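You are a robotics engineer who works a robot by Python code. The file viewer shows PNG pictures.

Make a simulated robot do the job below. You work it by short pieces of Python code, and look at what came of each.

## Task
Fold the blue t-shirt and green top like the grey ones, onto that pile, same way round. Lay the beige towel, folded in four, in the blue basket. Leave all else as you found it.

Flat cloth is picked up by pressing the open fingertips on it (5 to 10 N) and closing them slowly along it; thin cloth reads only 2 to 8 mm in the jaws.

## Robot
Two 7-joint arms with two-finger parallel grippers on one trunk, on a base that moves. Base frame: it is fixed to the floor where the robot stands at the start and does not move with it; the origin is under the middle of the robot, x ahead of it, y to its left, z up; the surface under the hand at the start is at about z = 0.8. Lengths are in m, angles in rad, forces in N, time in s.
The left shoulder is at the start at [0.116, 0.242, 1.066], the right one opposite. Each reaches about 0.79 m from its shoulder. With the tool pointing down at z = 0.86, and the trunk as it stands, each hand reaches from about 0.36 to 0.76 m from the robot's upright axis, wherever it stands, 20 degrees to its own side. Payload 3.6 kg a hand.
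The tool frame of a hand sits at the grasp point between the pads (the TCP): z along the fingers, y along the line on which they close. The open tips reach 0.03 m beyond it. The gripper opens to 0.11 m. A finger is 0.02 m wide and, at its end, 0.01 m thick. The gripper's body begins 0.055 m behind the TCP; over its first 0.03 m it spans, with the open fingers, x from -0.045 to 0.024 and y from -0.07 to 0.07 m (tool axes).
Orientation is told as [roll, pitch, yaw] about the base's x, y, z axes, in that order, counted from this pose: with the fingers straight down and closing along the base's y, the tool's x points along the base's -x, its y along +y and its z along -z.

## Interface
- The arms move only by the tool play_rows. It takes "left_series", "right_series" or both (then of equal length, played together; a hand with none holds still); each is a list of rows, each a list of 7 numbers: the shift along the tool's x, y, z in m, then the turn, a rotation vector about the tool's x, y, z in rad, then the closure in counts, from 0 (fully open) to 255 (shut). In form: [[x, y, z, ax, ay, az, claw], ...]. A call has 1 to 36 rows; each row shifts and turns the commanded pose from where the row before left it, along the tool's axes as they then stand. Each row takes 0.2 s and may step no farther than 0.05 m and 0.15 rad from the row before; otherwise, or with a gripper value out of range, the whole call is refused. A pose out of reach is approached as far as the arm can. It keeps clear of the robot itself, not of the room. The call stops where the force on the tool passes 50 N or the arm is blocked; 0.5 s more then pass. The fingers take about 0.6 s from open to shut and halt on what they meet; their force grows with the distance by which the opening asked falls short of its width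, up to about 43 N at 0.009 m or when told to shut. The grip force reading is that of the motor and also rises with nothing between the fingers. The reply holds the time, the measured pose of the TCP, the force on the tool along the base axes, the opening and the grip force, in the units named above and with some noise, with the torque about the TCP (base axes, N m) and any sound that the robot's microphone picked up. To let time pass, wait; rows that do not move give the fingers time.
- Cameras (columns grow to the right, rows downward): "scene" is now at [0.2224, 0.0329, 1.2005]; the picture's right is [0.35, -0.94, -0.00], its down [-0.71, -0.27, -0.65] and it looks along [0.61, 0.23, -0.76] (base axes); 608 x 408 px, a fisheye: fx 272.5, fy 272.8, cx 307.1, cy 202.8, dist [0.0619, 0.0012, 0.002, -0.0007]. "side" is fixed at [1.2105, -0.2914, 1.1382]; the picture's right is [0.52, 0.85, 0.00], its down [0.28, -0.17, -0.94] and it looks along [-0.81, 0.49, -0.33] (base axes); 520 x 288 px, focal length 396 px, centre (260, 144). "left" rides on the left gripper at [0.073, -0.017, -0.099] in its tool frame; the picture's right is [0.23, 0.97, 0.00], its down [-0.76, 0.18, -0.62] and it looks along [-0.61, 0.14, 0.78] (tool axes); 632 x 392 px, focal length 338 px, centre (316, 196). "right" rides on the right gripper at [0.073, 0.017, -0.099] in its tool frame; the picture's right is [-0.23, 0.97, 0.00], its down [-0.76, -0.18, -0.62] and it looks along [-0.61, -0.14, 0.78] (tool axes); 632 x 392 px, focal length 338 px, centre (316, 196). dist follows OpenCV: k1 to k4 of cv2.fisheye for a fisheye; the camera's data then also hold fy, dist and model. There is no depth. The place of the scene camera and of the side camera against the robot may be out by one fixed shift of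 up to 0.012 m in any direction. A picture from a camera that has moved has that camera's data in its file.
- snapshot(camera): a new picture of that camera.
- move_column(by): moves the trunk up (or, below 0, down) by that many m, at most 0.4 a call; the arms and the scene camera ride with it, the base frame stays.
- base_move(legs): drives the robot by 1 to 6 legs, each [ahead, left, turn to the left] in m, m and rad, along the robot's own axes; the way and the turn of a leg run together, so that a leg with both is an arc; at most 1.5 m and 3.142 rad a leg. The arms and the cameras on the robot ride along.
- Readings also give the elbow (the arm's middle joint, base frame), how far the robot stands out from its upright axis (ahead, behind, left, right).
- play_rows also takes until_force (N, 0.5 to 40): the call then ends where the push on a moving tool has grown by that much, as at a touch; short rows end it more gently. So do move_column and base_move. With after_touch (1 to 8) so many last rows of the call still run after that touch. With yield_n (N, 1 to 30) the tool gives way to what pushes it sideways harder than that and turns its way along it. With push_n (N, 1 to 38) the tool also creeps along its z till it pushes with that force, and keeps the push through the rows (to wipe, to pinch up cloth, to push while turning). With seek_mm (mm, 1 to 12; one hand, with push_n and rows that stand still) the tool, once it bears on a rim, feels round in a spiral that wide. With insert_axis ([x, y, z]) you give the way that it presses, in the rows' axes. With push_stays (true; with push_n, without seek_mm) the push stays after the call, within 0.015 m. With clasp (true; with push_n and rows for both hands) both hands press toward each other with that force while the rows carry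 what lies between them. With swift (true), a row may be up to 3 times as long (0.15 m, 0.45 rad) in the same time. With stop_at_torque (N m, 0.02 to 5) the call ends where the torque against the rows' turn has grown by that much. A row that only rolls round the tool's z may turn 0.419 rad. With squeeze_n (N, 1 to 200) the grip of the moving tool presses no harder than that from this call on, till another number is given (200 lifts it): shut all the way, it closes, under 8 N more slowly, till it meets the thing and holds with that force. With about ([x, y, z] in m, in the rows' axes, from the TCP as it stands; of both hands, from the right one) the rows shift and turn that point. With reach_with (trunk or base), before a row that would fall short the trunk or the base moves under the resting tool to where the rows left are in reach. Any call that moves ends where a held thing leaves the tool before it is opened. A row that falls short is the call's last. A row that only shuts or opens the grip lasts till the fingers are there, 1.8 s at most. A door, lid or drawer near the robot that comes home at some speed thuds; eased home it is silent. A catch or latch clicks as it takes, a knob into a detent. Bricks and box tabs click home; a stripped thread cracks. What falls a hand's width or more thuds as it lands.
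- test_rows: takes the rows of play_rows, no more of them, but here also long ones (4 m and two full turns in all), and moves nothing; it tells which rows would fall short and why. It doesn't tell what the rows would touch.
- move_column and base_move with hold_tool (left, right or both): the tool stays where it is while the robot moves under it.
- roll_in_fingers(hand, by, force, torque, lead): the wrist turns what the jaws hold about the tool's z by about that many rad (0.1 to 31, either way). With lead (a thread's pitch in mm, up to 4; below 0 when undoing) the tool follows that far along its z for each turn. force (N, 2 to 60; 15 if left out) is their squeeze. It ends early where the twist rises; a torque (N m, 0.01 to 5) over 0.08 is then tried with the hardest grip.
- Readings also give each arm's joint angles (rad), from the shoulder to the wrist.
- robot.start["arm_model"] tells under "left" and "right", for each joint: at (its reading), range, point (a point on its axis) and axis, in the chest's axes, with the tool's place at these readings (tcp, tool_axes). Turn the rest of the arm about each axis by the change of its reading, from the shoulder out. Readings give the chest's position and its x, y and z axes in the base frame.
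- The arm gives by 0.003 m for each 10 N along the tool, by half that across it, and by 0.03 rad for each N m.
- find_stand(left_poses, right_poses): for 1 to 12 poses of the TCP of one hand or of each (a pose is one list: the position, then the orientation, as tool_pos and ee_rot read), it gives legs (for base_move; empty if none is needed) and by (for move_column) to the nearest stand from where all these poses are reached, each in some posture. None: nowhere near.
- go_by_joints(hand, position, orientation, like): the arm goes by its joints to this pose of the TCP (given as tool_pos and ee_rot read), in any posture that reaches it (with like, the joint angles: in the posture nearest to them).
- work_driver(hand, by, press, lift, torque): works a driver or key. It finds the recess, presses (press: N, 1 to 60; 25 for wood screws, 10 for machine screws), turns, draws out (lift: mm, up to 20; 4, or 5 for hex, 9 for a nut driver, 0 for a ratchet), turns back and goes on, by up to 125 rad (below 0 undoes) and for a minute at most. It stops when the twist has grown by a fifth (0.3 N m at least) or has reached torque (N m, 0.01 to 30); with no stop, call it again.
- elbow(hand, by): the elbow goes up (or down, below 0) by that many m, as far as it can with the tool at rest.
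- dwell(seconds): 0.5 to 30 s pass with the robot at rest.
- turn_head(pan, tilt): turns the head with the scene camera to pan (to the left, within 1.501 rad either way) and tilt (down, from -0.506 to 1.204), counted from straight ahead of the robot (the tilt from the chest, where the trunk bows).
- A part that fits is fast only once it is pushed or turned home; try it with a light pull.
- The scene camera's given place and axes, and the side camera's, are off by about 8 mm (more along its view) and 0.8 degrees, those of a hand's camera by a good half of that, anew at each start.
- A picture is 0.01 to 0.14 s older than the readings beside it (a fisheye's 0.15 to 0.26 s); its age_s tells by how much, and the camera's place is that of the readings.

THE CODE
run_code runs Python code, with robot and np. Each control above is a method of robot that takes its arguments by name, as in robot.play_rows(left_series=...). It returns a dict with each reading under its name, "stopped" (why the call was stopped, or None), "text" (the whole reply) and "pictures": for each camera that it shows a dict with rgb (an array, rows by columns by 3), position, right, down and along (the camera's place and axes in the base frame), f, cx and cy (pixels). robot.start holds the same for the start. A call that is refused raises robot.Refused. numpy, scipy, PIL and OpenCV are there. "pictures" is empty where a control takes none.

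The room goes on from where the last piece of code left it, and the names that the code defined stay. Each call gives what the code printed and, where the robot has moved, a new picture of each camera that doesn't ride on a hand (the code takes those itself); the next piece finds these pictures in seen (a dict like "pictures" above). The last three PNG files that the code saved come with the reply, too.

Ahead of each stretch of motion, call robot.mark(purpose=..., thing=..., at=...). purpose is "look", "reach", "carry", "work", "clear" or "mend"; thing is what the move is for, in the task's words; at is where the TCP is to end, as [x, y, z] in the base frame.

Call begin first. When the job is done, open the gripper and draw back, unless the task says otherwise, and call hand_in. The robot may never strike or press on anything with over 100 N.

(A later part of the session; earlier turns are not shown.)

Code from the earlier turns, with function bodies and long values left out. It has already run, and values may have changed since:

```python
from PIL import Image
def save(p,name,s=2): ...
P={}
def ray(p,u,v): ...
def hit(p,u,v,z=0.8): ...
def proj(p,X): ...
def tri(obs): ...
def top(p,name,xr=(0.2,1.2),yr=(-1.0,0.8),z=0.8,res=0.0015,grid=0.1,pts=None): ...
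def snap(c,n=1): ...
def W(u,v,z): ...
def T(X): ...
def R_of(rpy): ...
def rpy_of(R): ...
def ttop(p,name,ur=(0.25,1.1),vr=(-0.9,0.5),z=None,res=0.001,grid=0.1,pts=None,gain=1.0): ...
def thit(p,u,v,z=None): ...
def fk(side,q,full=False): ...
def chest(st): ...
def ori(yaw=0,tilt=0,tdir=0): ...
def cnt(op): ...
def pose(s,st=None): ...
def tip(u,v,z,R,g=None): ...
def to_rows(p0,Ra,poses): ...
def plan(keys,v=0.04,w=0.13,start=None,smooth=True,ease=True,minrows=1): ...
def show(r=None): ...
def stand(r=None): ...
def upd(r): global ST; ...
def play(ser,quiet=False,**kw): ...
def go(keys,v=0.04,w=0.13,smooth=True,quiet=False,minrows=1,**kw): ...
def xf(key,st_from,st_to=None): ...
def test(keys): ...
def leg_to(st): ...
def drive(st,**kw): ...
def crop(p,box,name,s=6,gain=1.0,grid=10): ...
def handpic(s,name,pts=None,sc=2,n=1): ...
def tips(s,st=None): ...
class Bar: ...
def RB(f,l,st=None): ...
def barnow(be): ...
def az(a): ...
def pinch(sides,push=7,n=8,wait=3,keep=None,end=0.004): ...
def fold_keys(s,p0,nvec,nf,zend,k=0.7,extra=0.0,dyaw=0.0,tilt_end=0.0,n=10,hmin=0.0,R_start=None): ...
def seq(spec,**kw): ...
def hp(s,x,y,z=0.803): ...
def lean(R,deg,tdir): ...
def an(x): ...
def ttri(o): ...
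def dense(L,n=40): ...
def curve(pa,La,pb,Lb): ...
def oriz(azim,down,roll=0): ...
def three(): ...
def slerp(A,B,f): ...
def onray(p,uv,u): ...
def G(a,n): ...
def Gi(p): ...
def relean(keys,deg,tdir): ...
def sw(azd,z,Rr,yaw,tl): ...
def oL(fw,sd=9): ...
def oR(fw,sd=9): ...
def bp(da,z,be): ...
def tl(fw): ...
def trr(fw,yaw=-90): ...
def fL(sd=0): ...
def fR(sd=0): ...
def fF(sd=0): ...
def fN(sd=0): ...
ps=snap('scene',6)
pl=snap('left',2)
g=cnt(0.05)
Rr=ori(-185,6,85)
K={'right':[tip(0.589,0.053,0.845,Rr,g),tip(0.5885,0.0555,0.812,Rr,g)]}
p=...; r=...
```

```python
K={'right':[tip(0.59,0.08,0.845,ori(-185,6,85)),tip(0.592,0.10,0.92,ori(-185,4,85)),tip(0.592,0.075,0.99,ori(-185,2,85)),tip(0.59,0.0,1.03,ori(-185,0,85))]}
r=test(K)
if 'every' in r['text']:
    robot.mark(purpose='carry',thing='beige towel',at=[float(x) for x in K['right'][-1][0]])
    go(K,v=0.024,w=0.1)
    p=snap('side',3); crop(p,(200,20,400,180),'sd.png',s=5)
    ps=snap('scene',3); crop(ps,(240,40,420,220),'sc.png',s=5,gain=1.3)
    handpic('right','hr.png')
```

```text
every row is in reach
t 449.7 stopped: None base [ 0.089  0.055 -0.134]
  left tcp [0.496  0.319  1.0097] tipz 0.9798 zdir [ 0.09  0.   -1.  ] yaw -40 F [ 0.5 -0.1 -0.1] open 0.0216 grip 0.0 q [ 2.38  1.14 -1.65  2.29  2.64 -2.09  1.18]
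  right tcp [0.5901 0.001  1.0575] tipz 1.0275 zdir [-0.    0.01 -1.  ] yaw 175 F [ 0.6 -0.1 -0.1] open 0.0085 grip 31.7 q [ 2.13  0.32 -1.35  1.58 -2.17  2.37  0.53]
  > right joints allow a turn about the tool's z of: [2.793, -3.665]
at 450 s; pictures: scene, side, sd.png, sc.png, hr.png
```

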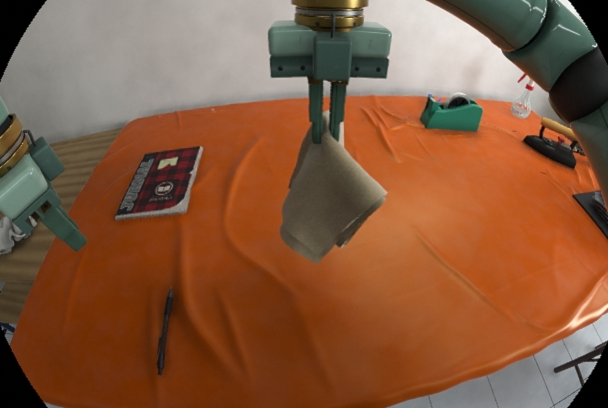

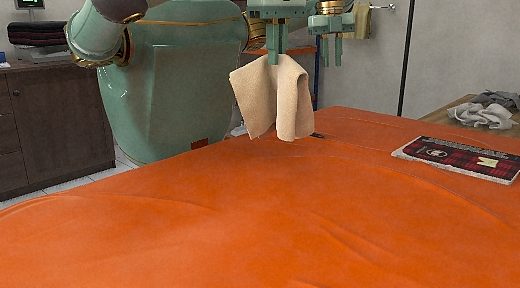

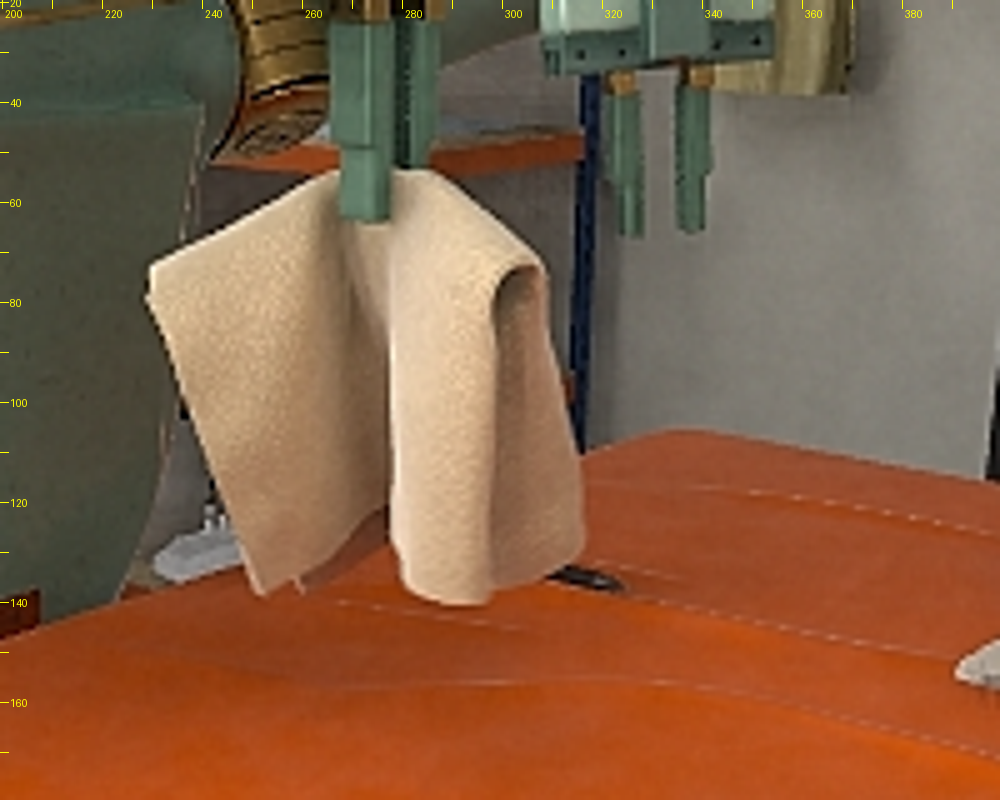

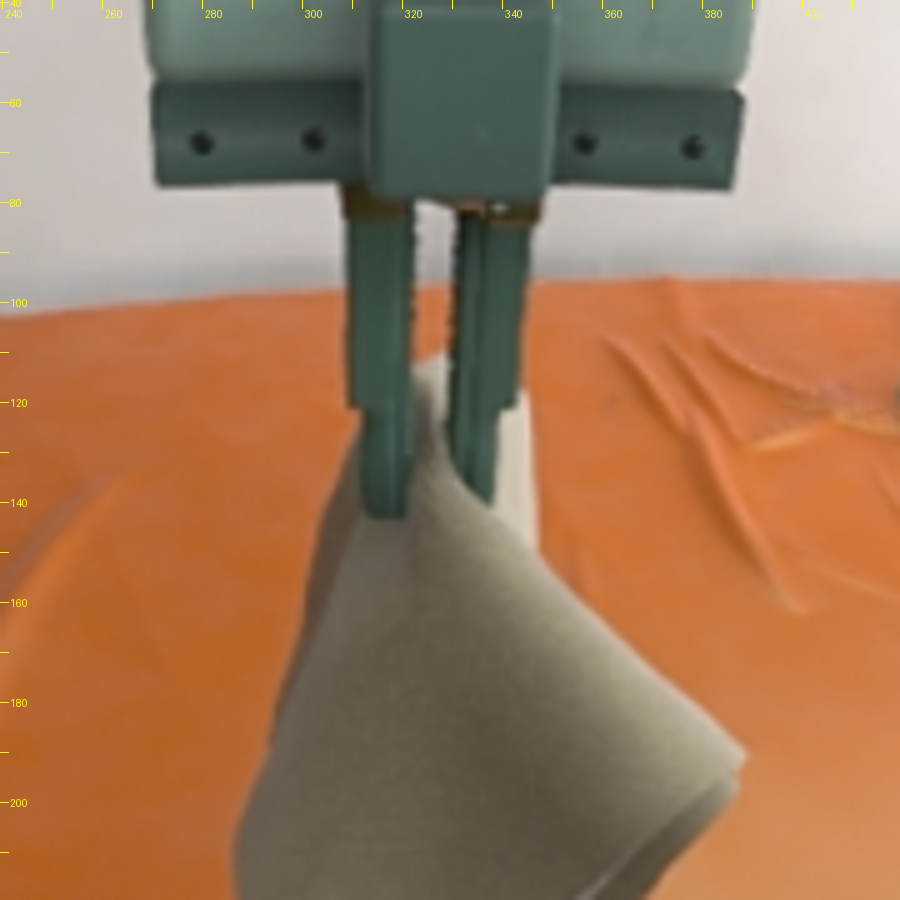

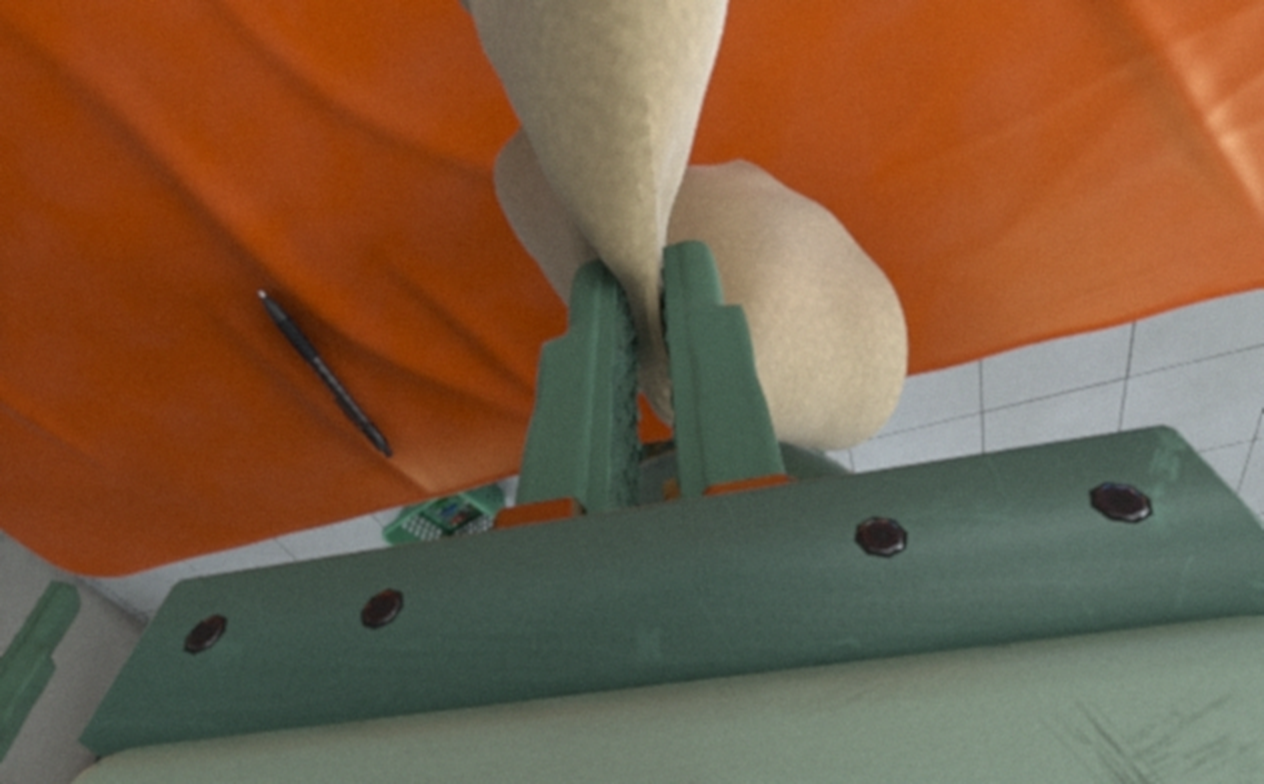

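```python
def oT(l): return ori(-185,l,-95)
K={'right':[tip(0.583,-0.075,1.0,oT(0)),tip(0.581,-0.105,0.968,oT(0)),tip(0.583,-0.08,0.938,oT(3)),tip(0.588,-0.02,0.895,oT(10)),tip(0.594,0.045,0.85,oT(17)),tip(0.598,0.09,0.824,oT(20))]}
r=test(K)
if 'every' in r['text']:
    robot.mark(purpose='mend',thing='beige towel',at=[float(x) for x in K['right'][-1][0]])
    go(K,v=0.022,w=0.1)
    p=snap('side',3); crop(p,(200,80,400,230),'sd.png',s=5)
    ps=snap('scene',3); crop(ps,(220,160,420,340),'sc.png',s=5,gain=1.3)
    handpic('right','hr.png')
```

```text
every row is in reach
t 455.9 stopped: None base [ 0.089  0.055 -0.134]
  left tcp [0.496  0.3189 1.0099] tipz 0.9800 zdir [ 0.09  0.   -1.  ] yaw -40 F [ 0.3 -0.2  0.2] open 0.0216 grip 0.1 q [ 2.39  1.14 -1.65  2.29  2.64 -2.09  1.18]
  right tcp [0.5983 0.0989 0.8518] tipz 0.8236 zdir [-0.03 -0.34 -0.94] yaw 175 F [ 0.  -0.7  0.3] open 0.0082 grip 31.1 q [ 1.86 -0.16 -1.71  1.19 -2.37  2.26  0.62]
  > right joints allow a turn about the tool's z of: [2.618, -3.665]
at 456 s; pictures: scene, side, sd.png, sc.png, hr.png
```

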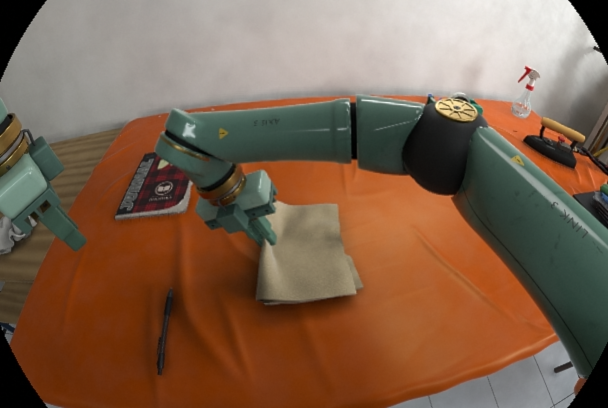

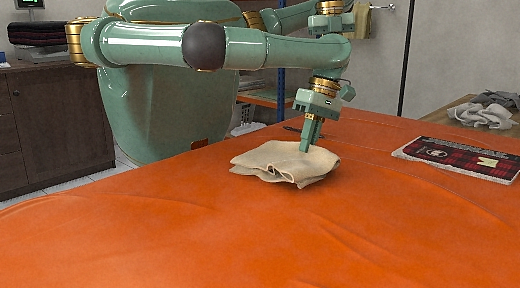

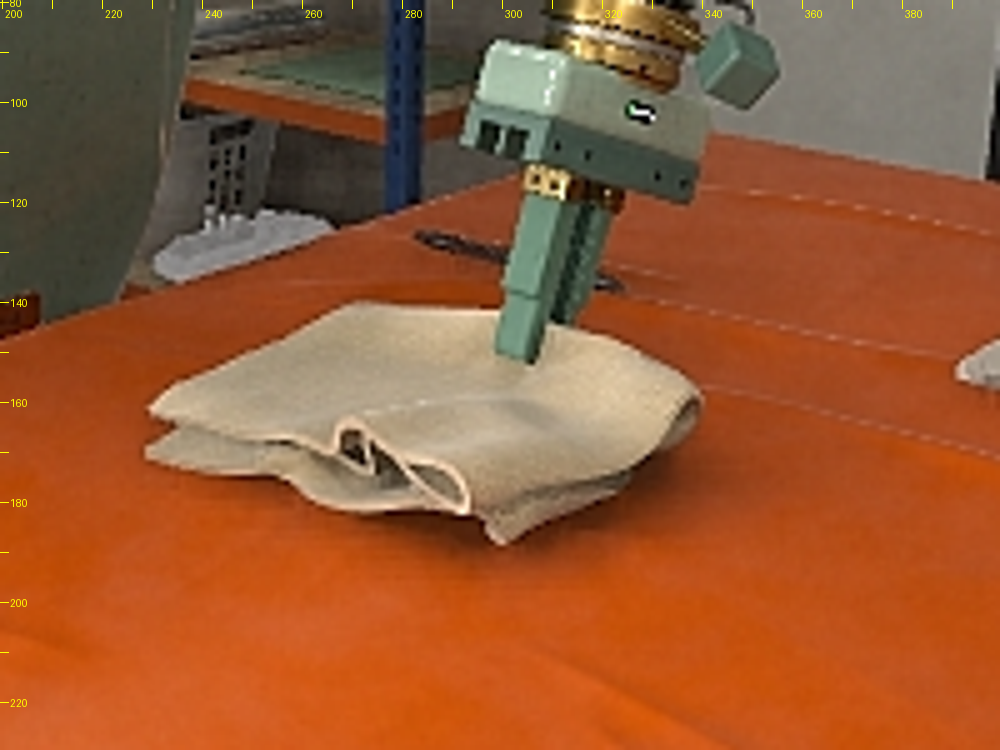

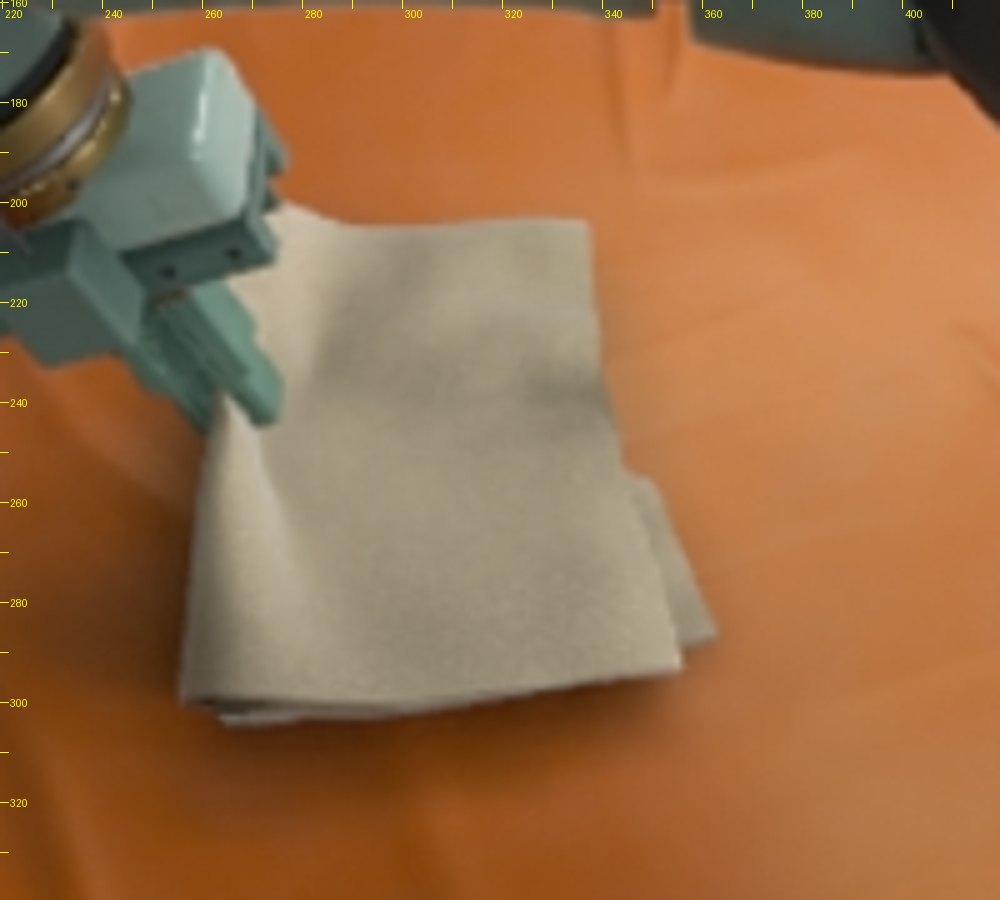

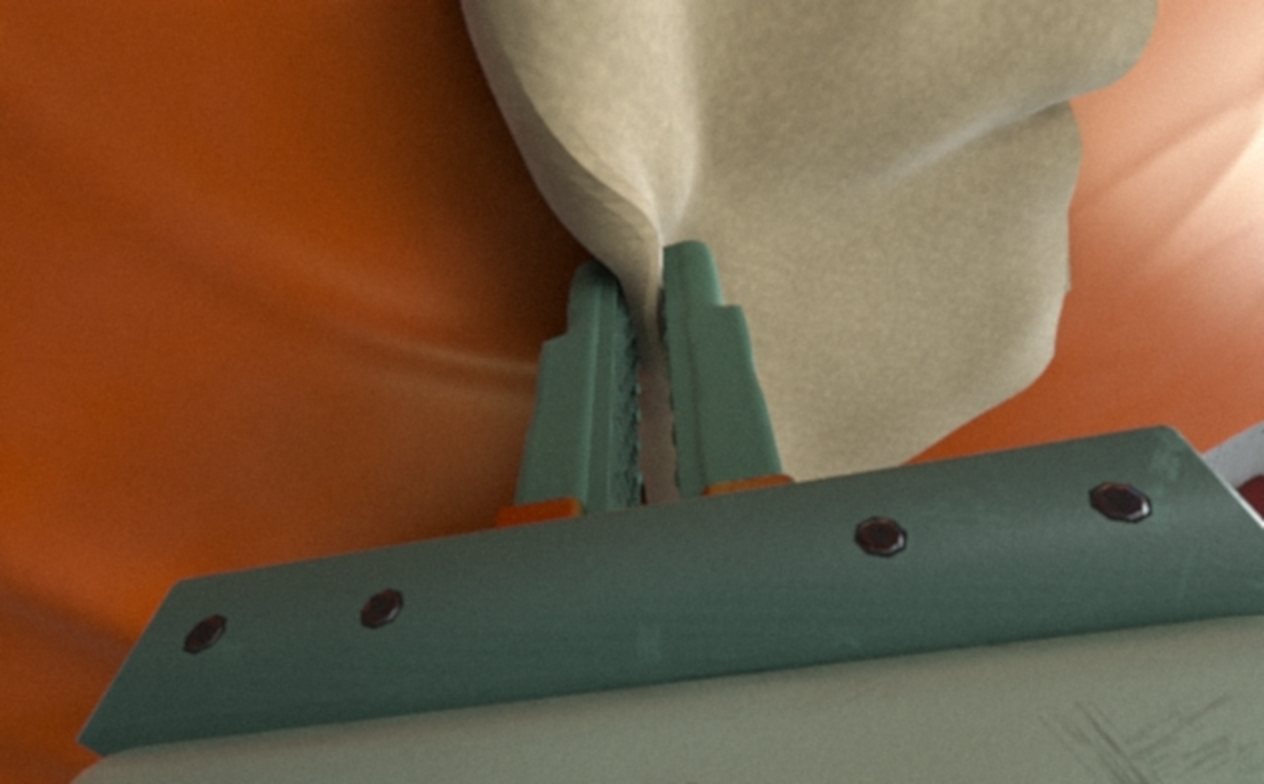

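```python
print({k_:(T(v_['position']).round(2).tolist()) for k_,v_ in P.items() if isinstance(v_,dict) and 'position' in v_})
crop(P['pile2'],(400,280,608,408),'b1.png',s=6,gain=1.2)
```

```text
{'scene': [0.22, -0.02, 1.2], 'left': [0.42, 0.35, 1.1], 'right': [0.67, 0.11, 0.95], 'side': [1.1, -0.58, 1.14], 'sceneR': [0.18, -0.13, 1.22], 'sceneD': [0.2, -0.05, 1.18], 's1': [0.25, -0.4, 1.18], 'b1': [0.29, -0.3, 1.21], 'b2': [0.33, -0.39, 1.21], 'b3': [0.29, -0.27, 1.21], 'b4': [0.24, -0.48, 1.2], 'b5': [0.18, -0.78, 1.21], 'b6': [0.18, -0.78, 1.21], 'b7': [0.18, -0.78, 1.21], 'g0': [0.28, 0.01, 1.21], 'g0s': [1.1, -0.58, 1.14], 'g1': [0.31, -0.21, 1.2], 'g1s': [1.1, -0.58, 1.14], 'g2': [0.3, -0.01, 1.26], 'g2s': [1.1, -0.58, 1.14], 'g3': [0.3, -0.01, 1.26], 'g4': [0.3, -0.01, 1.26], 'g4s': [1.1, -0.58, 1.14], 'g5': [0.3, -0.01, 1.26], 'g6': [0.3, -0.01, 1.26], 'g6s': [1.1, -0.58, 1.14], 'g7': [0.3, -0.01, 1.26], 'g7s': [1.1, -0.58, 1.14], 'g8': [0.3, -0.01, 1.26], 'g8s': [1.1, -0.58, 1.14], 'g9': [0.3, -0.01, 1.26], 'g10': [0.3, -0.01, 1.26], 'g10s': [1.1, -0.58, 1.14], 'g11': [0.3, -0.01, 1.26], 'g11s': [1.1, -0.58, 1.14], 'g_laid': [0.23, -0.22, 1.22], 'pile': [0.19, -0.79, 1.21], 'pile2': [0.19, -0.79, 1.21], 'side_t': [1.1, -0.58, 1.14], 'tw0': [0.33, 0.07, 1.21]}
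at 456 s; pictures: b1.png
```

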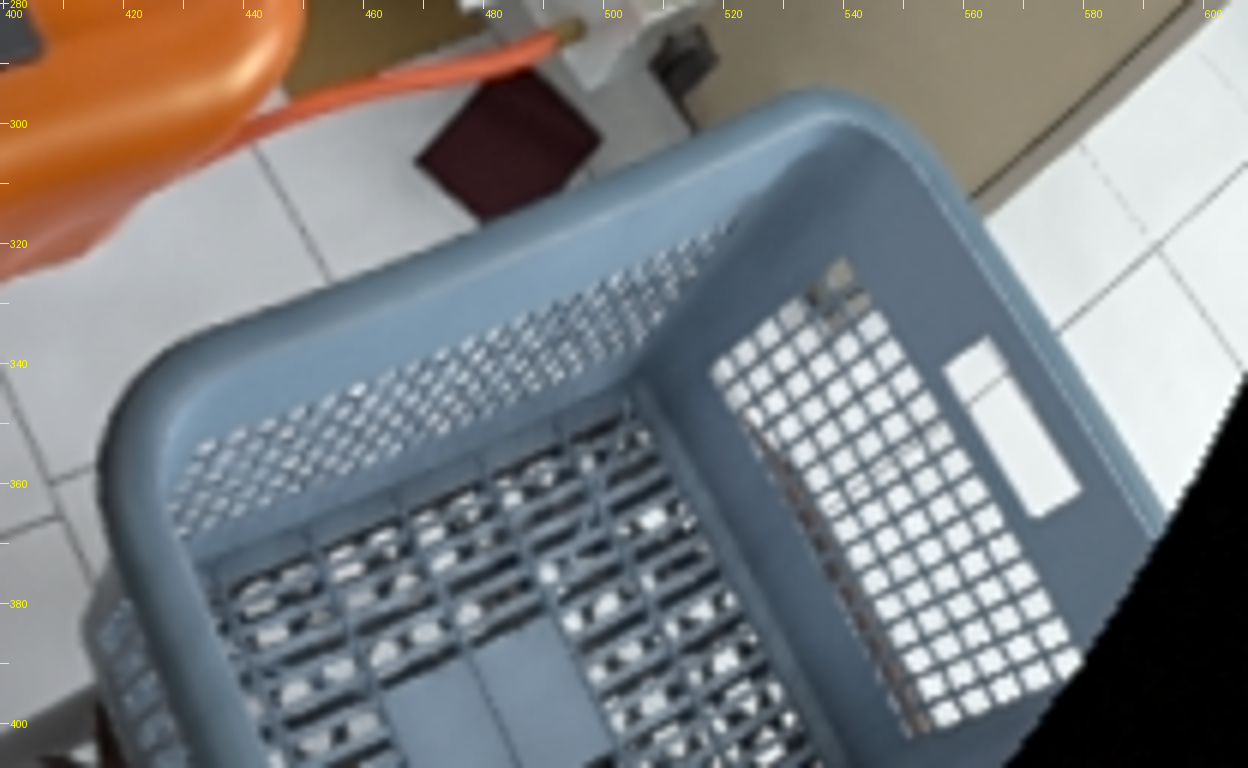

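```python
for k_,v_ in P.items():
    if isinstance(v_,dict) and 'position' in v_:
        try:
            q=proj(v_,W(0.16,-1.22,0.6)); h,w_=v_['rgb'].shape[:2]
            d=(W(0.16,-1.22,0.6)-np.array(v_['position']))@np.array(v_['along'])
            if -60<q[0]<w_+60 and -60<q[1]<h+60 and d>0: print(k_,q.round(0),T(v_['position']).round(2))
        except Exception as e: pass
for c_ in ('scene','left','right'):
    v_=robot.start['pictures'][c_] if c_ in robot.start['pictures'] else None
    if v_ is not None: print(c_,proj(v_,W(0.16,-1.22,0.6)).round(0))
save(P['sceneR'],'b1.png'); save(P['b5'],'b2.png'); save(P['b4'],'b3.png')
```

```text
sceneR [411. 179.] [ 0.18 -0.13  1.22]
sceneD [620. 216.] [ 0.2  -0.05  1.18]
s1 [549. 192.] [ 0.25 -0.4   1.18]
b1 [608. 315.] [ 0.29 -0.3   1.21]
b2 [625. 414.] [ 0.33 -0.39  1.21]
b5 [499. 375.] [ 0.18 -0.78  1.21]
b6 [499. 375.] [ 0.18 -0.78  1.21]
b7 [499. 375.] [ 0.18 -0.78  1.21]
g1 [648. 373.] [ 0.31 -0.21  1.2 ]
g_laid [654. 393.] [ 0.23 -0.22  1.22]
pile [496. 388.] [ 0.19 -0.79  1.21]
pile2 [496. 388.] [ 0.19 -0.79  1.21]
scene [674. 373.]
left [-1766.  -462.]
right [-281.  134.]
at 456 s; pictures: b1.png, b2.png, b3.png
```

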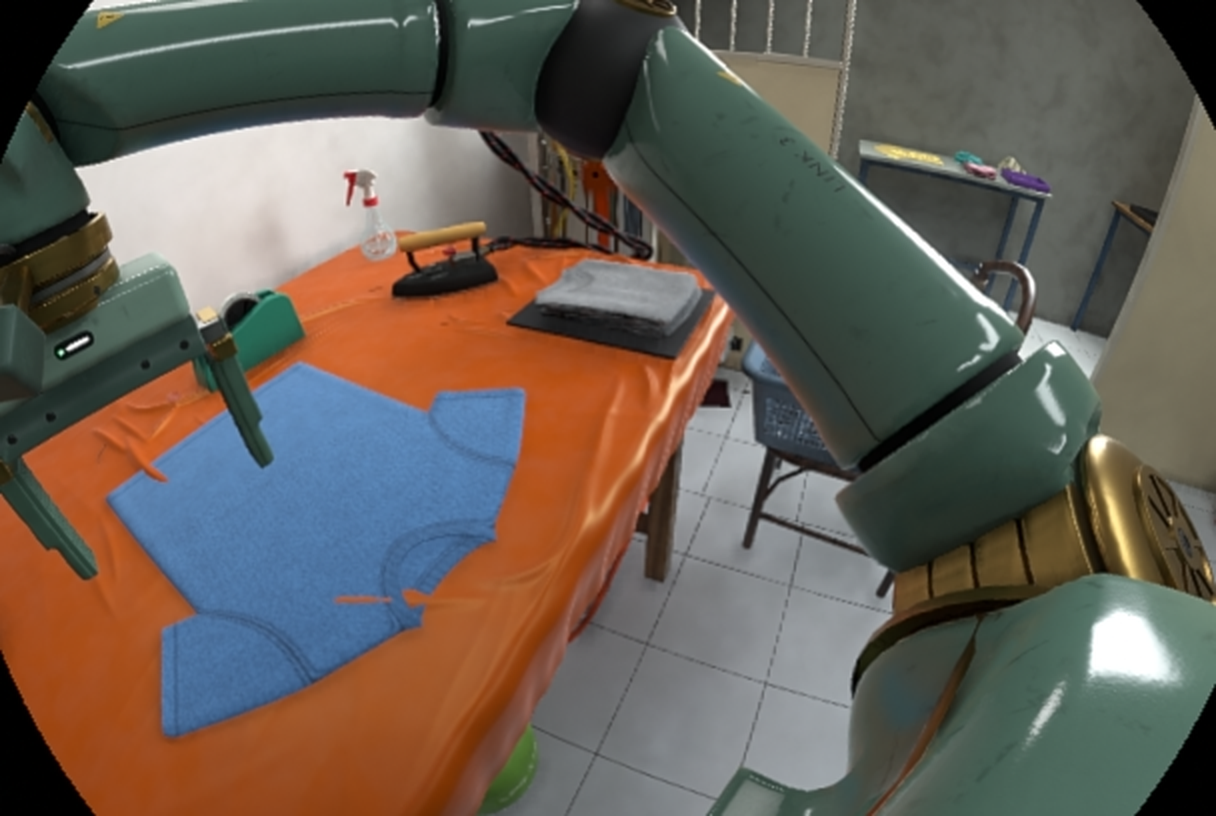

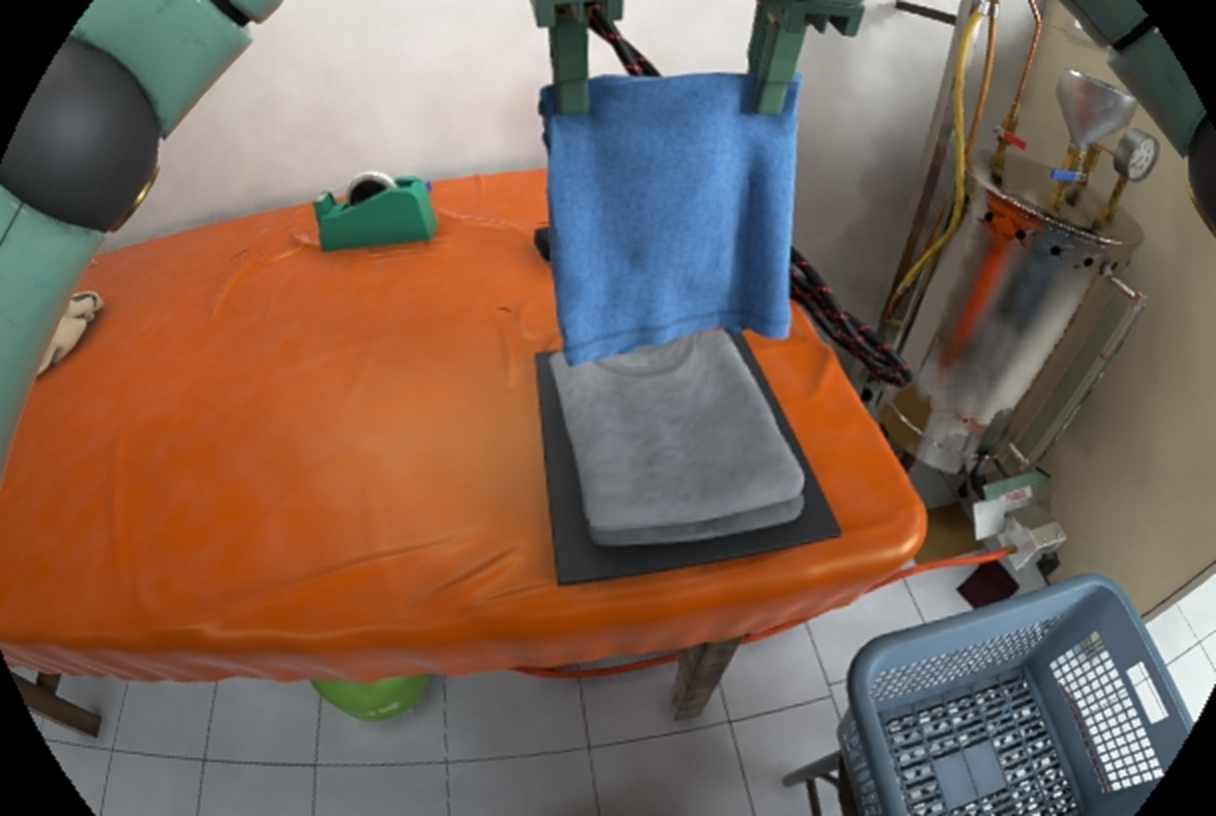

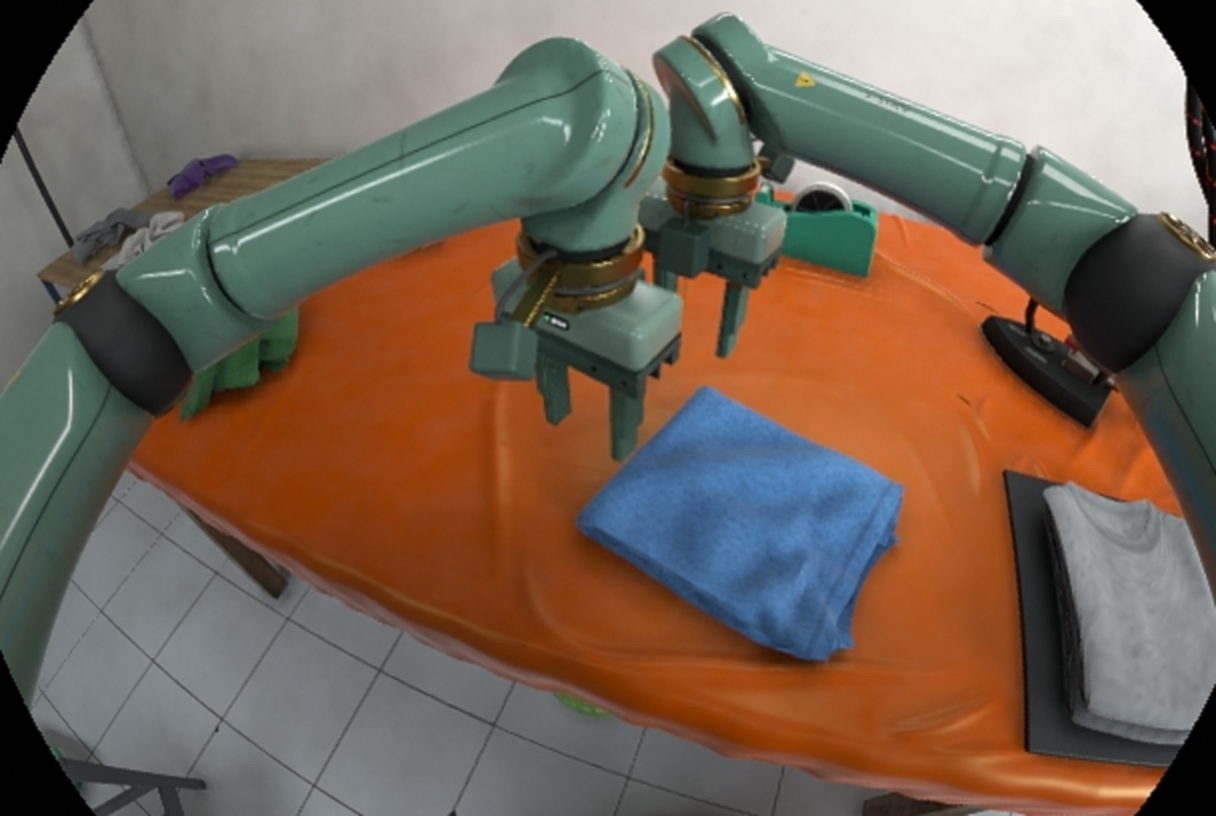

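```python
t=tips('right'); g=cnt(0.028)
S={'right':[tip(t[0],t[1]+0.004,0.819,oT(20),255),tip(t[0],t[1]+0.005,0.819,oT(20),g),tip(t[0],t[1]+0.007,0.820,oT(20),g),tip(t[0],t[1]+0.022,0.824,oT(18),g),tip(t[0]+0.002,t[1]+0.035,0.85,oT(15),g)]}
K={'right':[tip(0.63,0.10,0.895,ori(-160,6,-95),g),tip(0.685,0.03,0.90,ori(-95,0,0),cnt(0.05))]}
r=test({'right':S['right']+K['right']})
if 'every' in r['text']:
    robot.mark(purpose='mend',thing='beige towel',at=[float(x) for x in K['right'][-1][0]])
    seq(S,quiet=True); go(K,v=0.035,w=0.14)
    p=snap('side',4); crop(p,(200,110,380,220),'sd.png',s=6)
    ps=snap('scene',4); crop(ps,(220,170,400,330),'sc.png',s=6,gain=1.3)
    handpic('right','hr.png',n=2)
```

```text
every row is in reach
t 460.9 stopped: None base [ 0.089  0.055 -0.134]
  left tcp [0.496  0.319  1.0099] tipz 0.9800 zdir [ 0.09  0.   -1.  ] yaw -40 F [ 0.2 -0.1  0. ] open 0.0216 grip 0.1 q [ 2.39  1.14 -1.65  2.29  2.64 -2.1   1.18]
  right tcp [0.6852 0.0297 0.9295] tipz 0.8995 zdir [ 0.  0. -1.] yaw -95 F [ 0.1 -0.4  0.5] open 0.0502 grip 0.1 q [ 2.01  0.15 -1.65  1.21 -2.02  1.92 -1.06]
  > right joints allow a turn about the tool's z of: [4.363, -1.92]
at 461 s; pictures: scene, side, sd.png, sc.png, hr.png
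```

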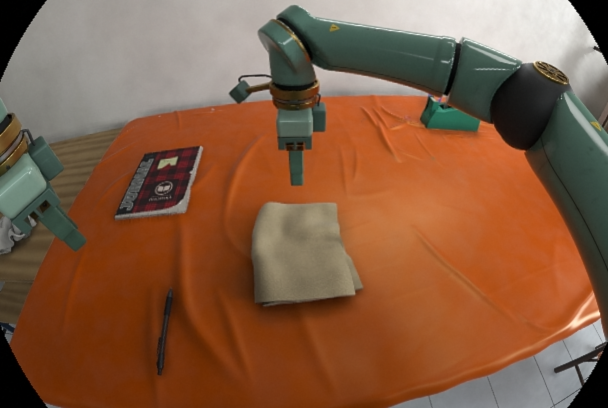

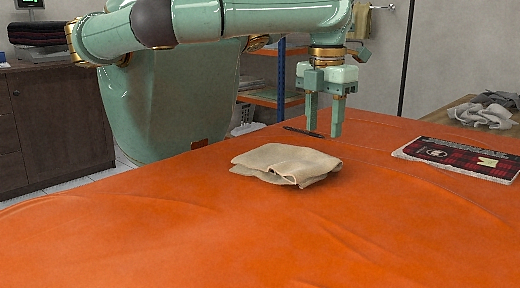

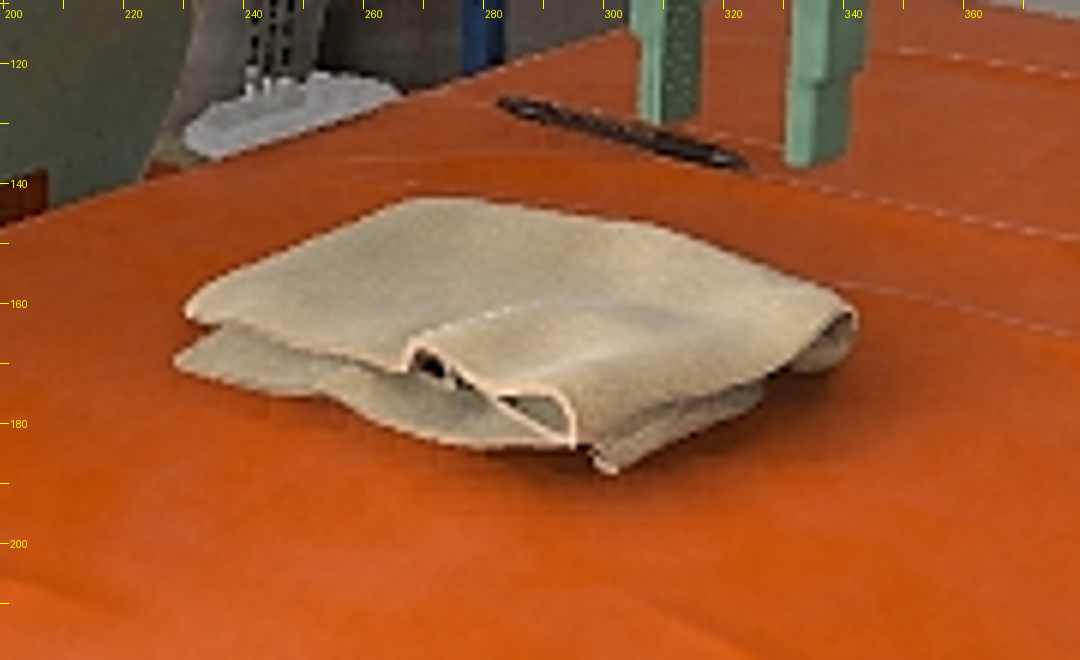

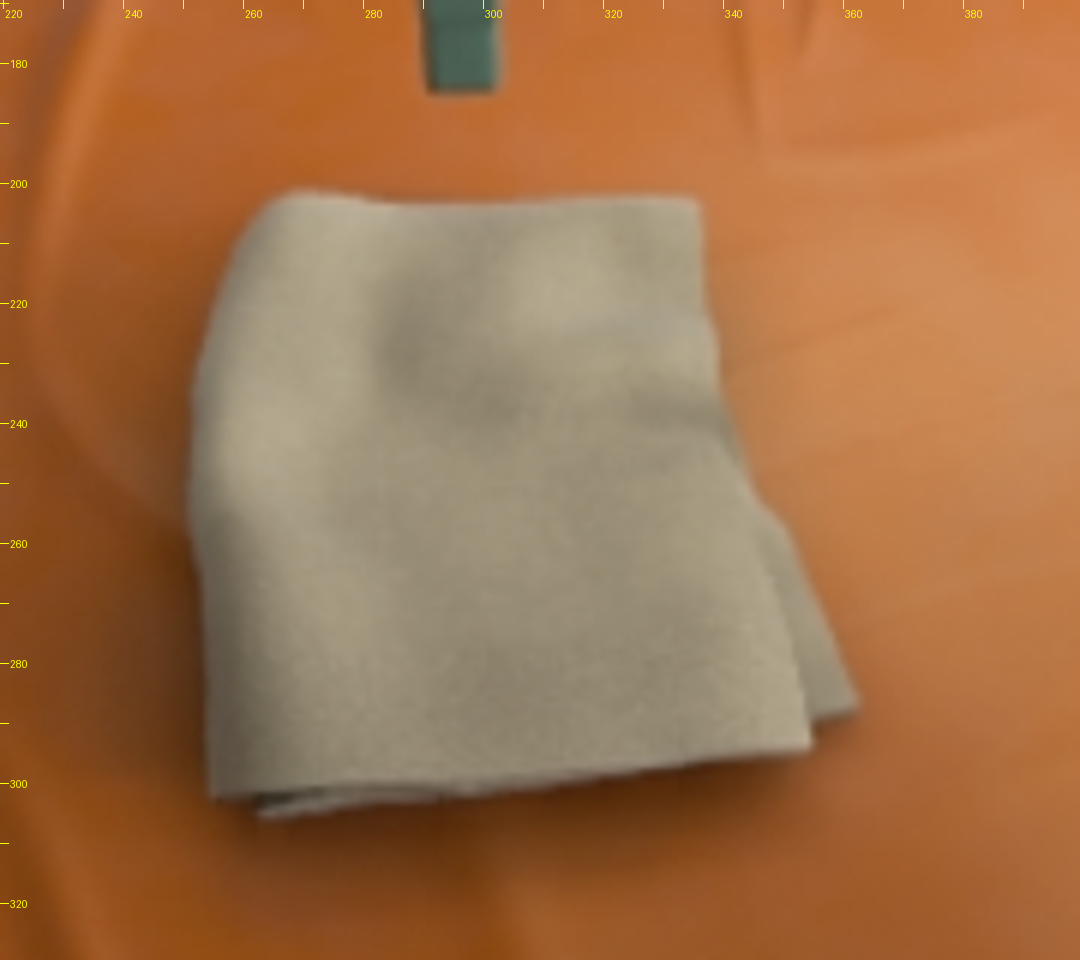

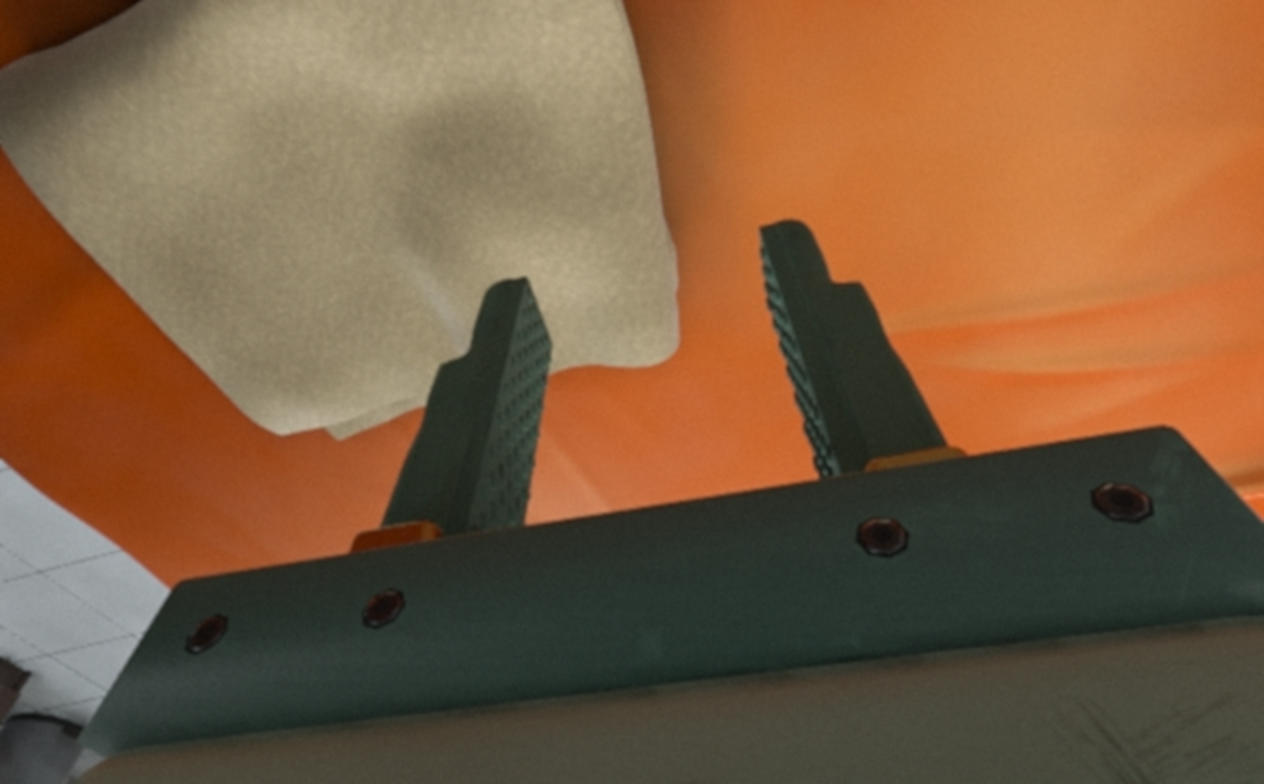

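```python
for x,y in ((254,302),(251,245),(262,205),(336,203),(355,294)): print(thit(ps,x,y,0.822).round(3))
g=cnt(0.054)
K={'right':[tip(0.68,0.06,0.90,ori(-135,2,180),g),tip(0.662,0.085,0.875,fF(0),g)],
   'left':[tip(0.50,0.2,0.93,ori(-15,5,0),g),tip(0.508,0.10,0.875,fN(4),g)]}
r=test(K)
if 'every' in r['text']:
    robot.mark(purpose='mend',thing='beige towel',at=[float(x) for x in K['right'][-1][0]])
    go(K,v=0.035,w=0.135)
    handpic('left','hl.png',n=2); handpic('right','hr.png',n=2)
```

```text
[0.496 0.107 0.822]
[0.602 0.113 0.822]
[0.696 0.095 0.822]
[ 0.686 -0.05   0.822]
[ 0.493 -0.045  0.822]
every row is in reach
t 463.9 stopped: None base [ 0.089  0.055 -0.134]
  left tcp [0.5056 0.1014 0.9041] tipz 0.8743 zdir [ 0.09 -0.07 -0.99] yaw -0 F [ 0.1 -0.   0.3] open 0.0526 grip 0.0 q [ 2.19  0.42 -1.8   2.16  2.13 -1.52  2.15]
  right tcp [0.6643 0.085  0.9051] tipz 0.8752 zdir [-0.07  0.   -1.  ] yaw 180 F [ 0.  -0.4  0. ] open 0.0532 grip 0.1 q [ 1.88 -0.   -1.5   1.09 -2.21  2.06  0.4 ]
  > left joints allow a turn about the tool's z of: [5.934, -1.92]
  > right joints allow a turn about the tool's z of: [2.793, -3.491]
at 464 s; pictures: scene, side, hl.png, hr.png
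```

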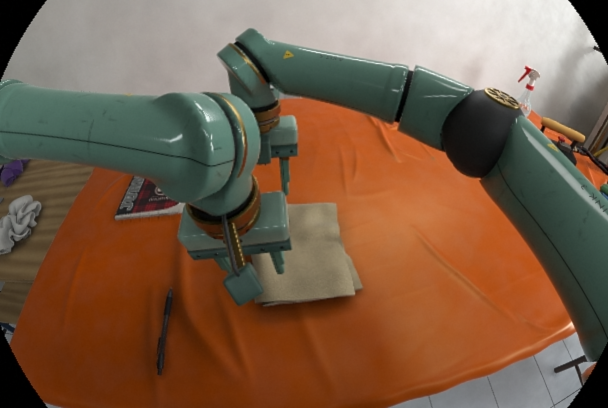

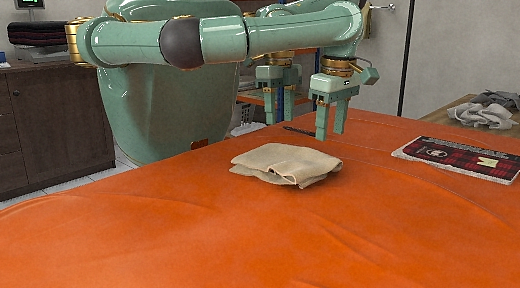

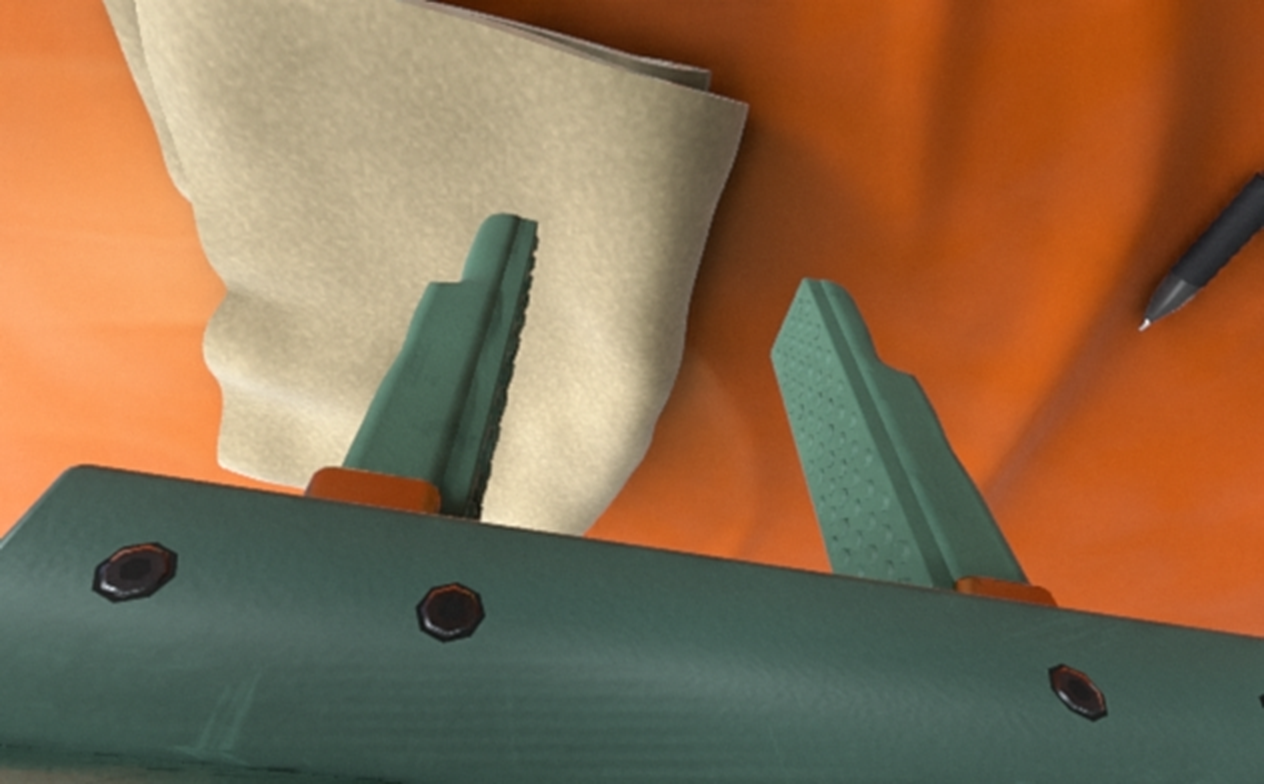

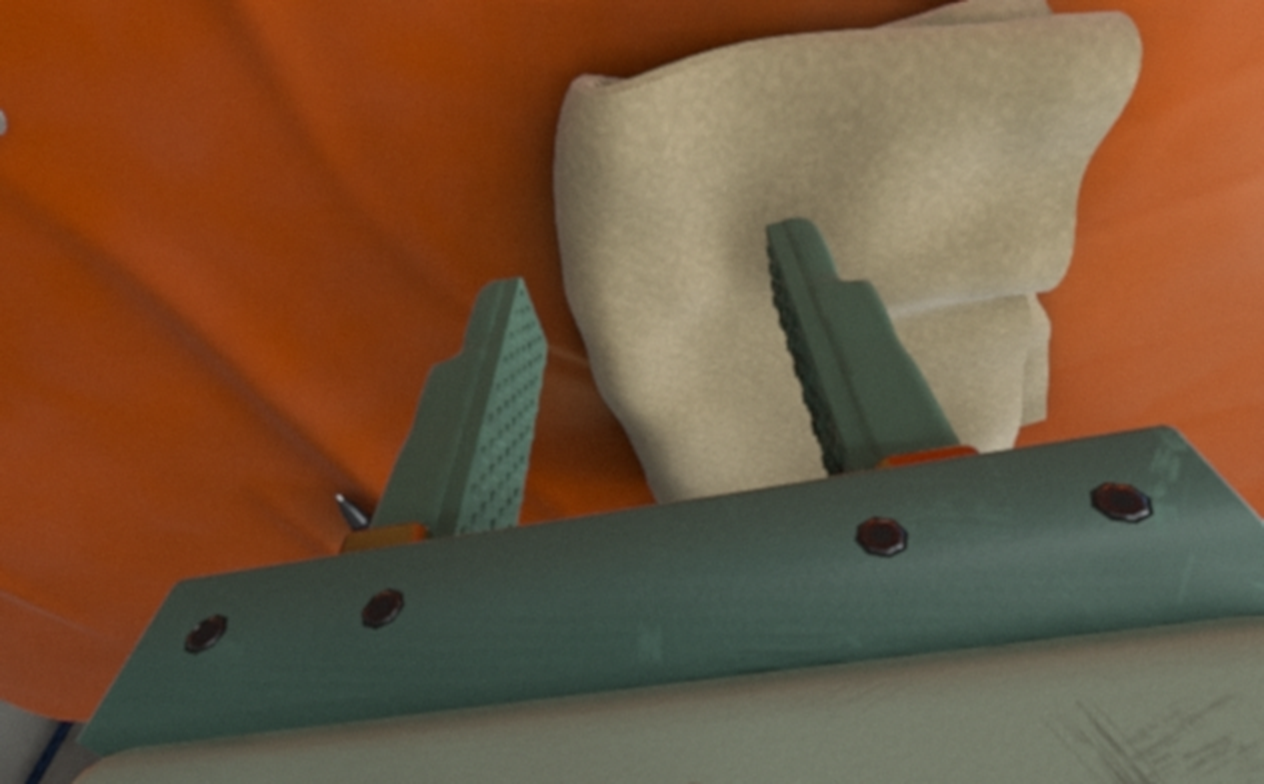

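```python
n1=hp('left',747,104,0.818); n2=hp('left',715,205,0.818); n3=hp('left',710,72,0.815)
f1=hp('right',577,78,0.818); f2=hp('right',554,165,0.818); f3=hp('right',566,280,0.818)
print(n1,n2,n3,f1,f2,f3)
g=cnt(0.054)
cl=np.array([n1[0]+0.021,max(n1[1],n2[1])+0.008-0.027]); cr=np.array([f1[0]-0.021,f2[1]+0.008-0.027])
Rl=fN(5); Rr=lean(lean(ori(-172),4,188),3,-82)
K={'left':[tip(*cl,0.845,Rl,g),tip(*cl,0.813,Rl,g)],'right':[tip(*cr,0.845,Rr,g),tip(*cr,0.813,Rr,g)]}
print(cl,cr)
r=test(K)
if 'every' in r['text']:
    go(K,v=0.025,w=0.1,quiet=True)
    a=snap('left'); b=snap('right')
    r=pinch(['left','right'],push=8,keep={'left':-1,'right':1},wait=6,end=0.009)
    c_=snap('left'); d_=snap('right')
    Image.fromarray(np.vstack([np.hstack([a['rgb'],b['rgb']]),np.hstack([c_['rgb'],d_['rgb']])])).save('hh.png')
    print(tips('left'),tips('right'))
```

```text
[0.4819 0.118  0.818 ] [0.5107 0.1187 0.818 ] [0.4778 0.1068 0.815 ] [0.6916 0.0921 0.818 ] [0.6711 0.1047 0.818 ] [0.6344 0.1125 0.818 ]
[0.5029 0.0997] [0.6706 0.0857]
every row is in reach
t 468.6 stopped: None base [ 0.089  0.055 -0.134]
  left tcp [0.5012 0.0807 0.8372] tipz 0.8074 zdir [ 0.09 -0.09 -0.99] yaw 0 F [1.7 2.7 6.3] open 0.0097 grip 41.3 q [ 2.01  0.34 -1.86  2.12  1.89 -1.45  2.22]
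  right tcp [0.6731 0.0675 0.8365] tipz 0.8066 zdir [-0.06 -0.06 -1.  ] yaw -172 F [-2.1  3.5  8.7] open 0.0114 grip 41.4 q [ 1.77  0.   -1.57  1.05 -2.26  1.97  0.27]
  > left joints allow a turn about the tool's z of: [5.76, -0.873]
  > right joints allow a turn about the tool's z of: [2.967, -3.316]
[0.5038 0.0781 0.8074] [0.6712 0.0658 0.8066]
at 469 s; pictures: scene, side, hh.png
```

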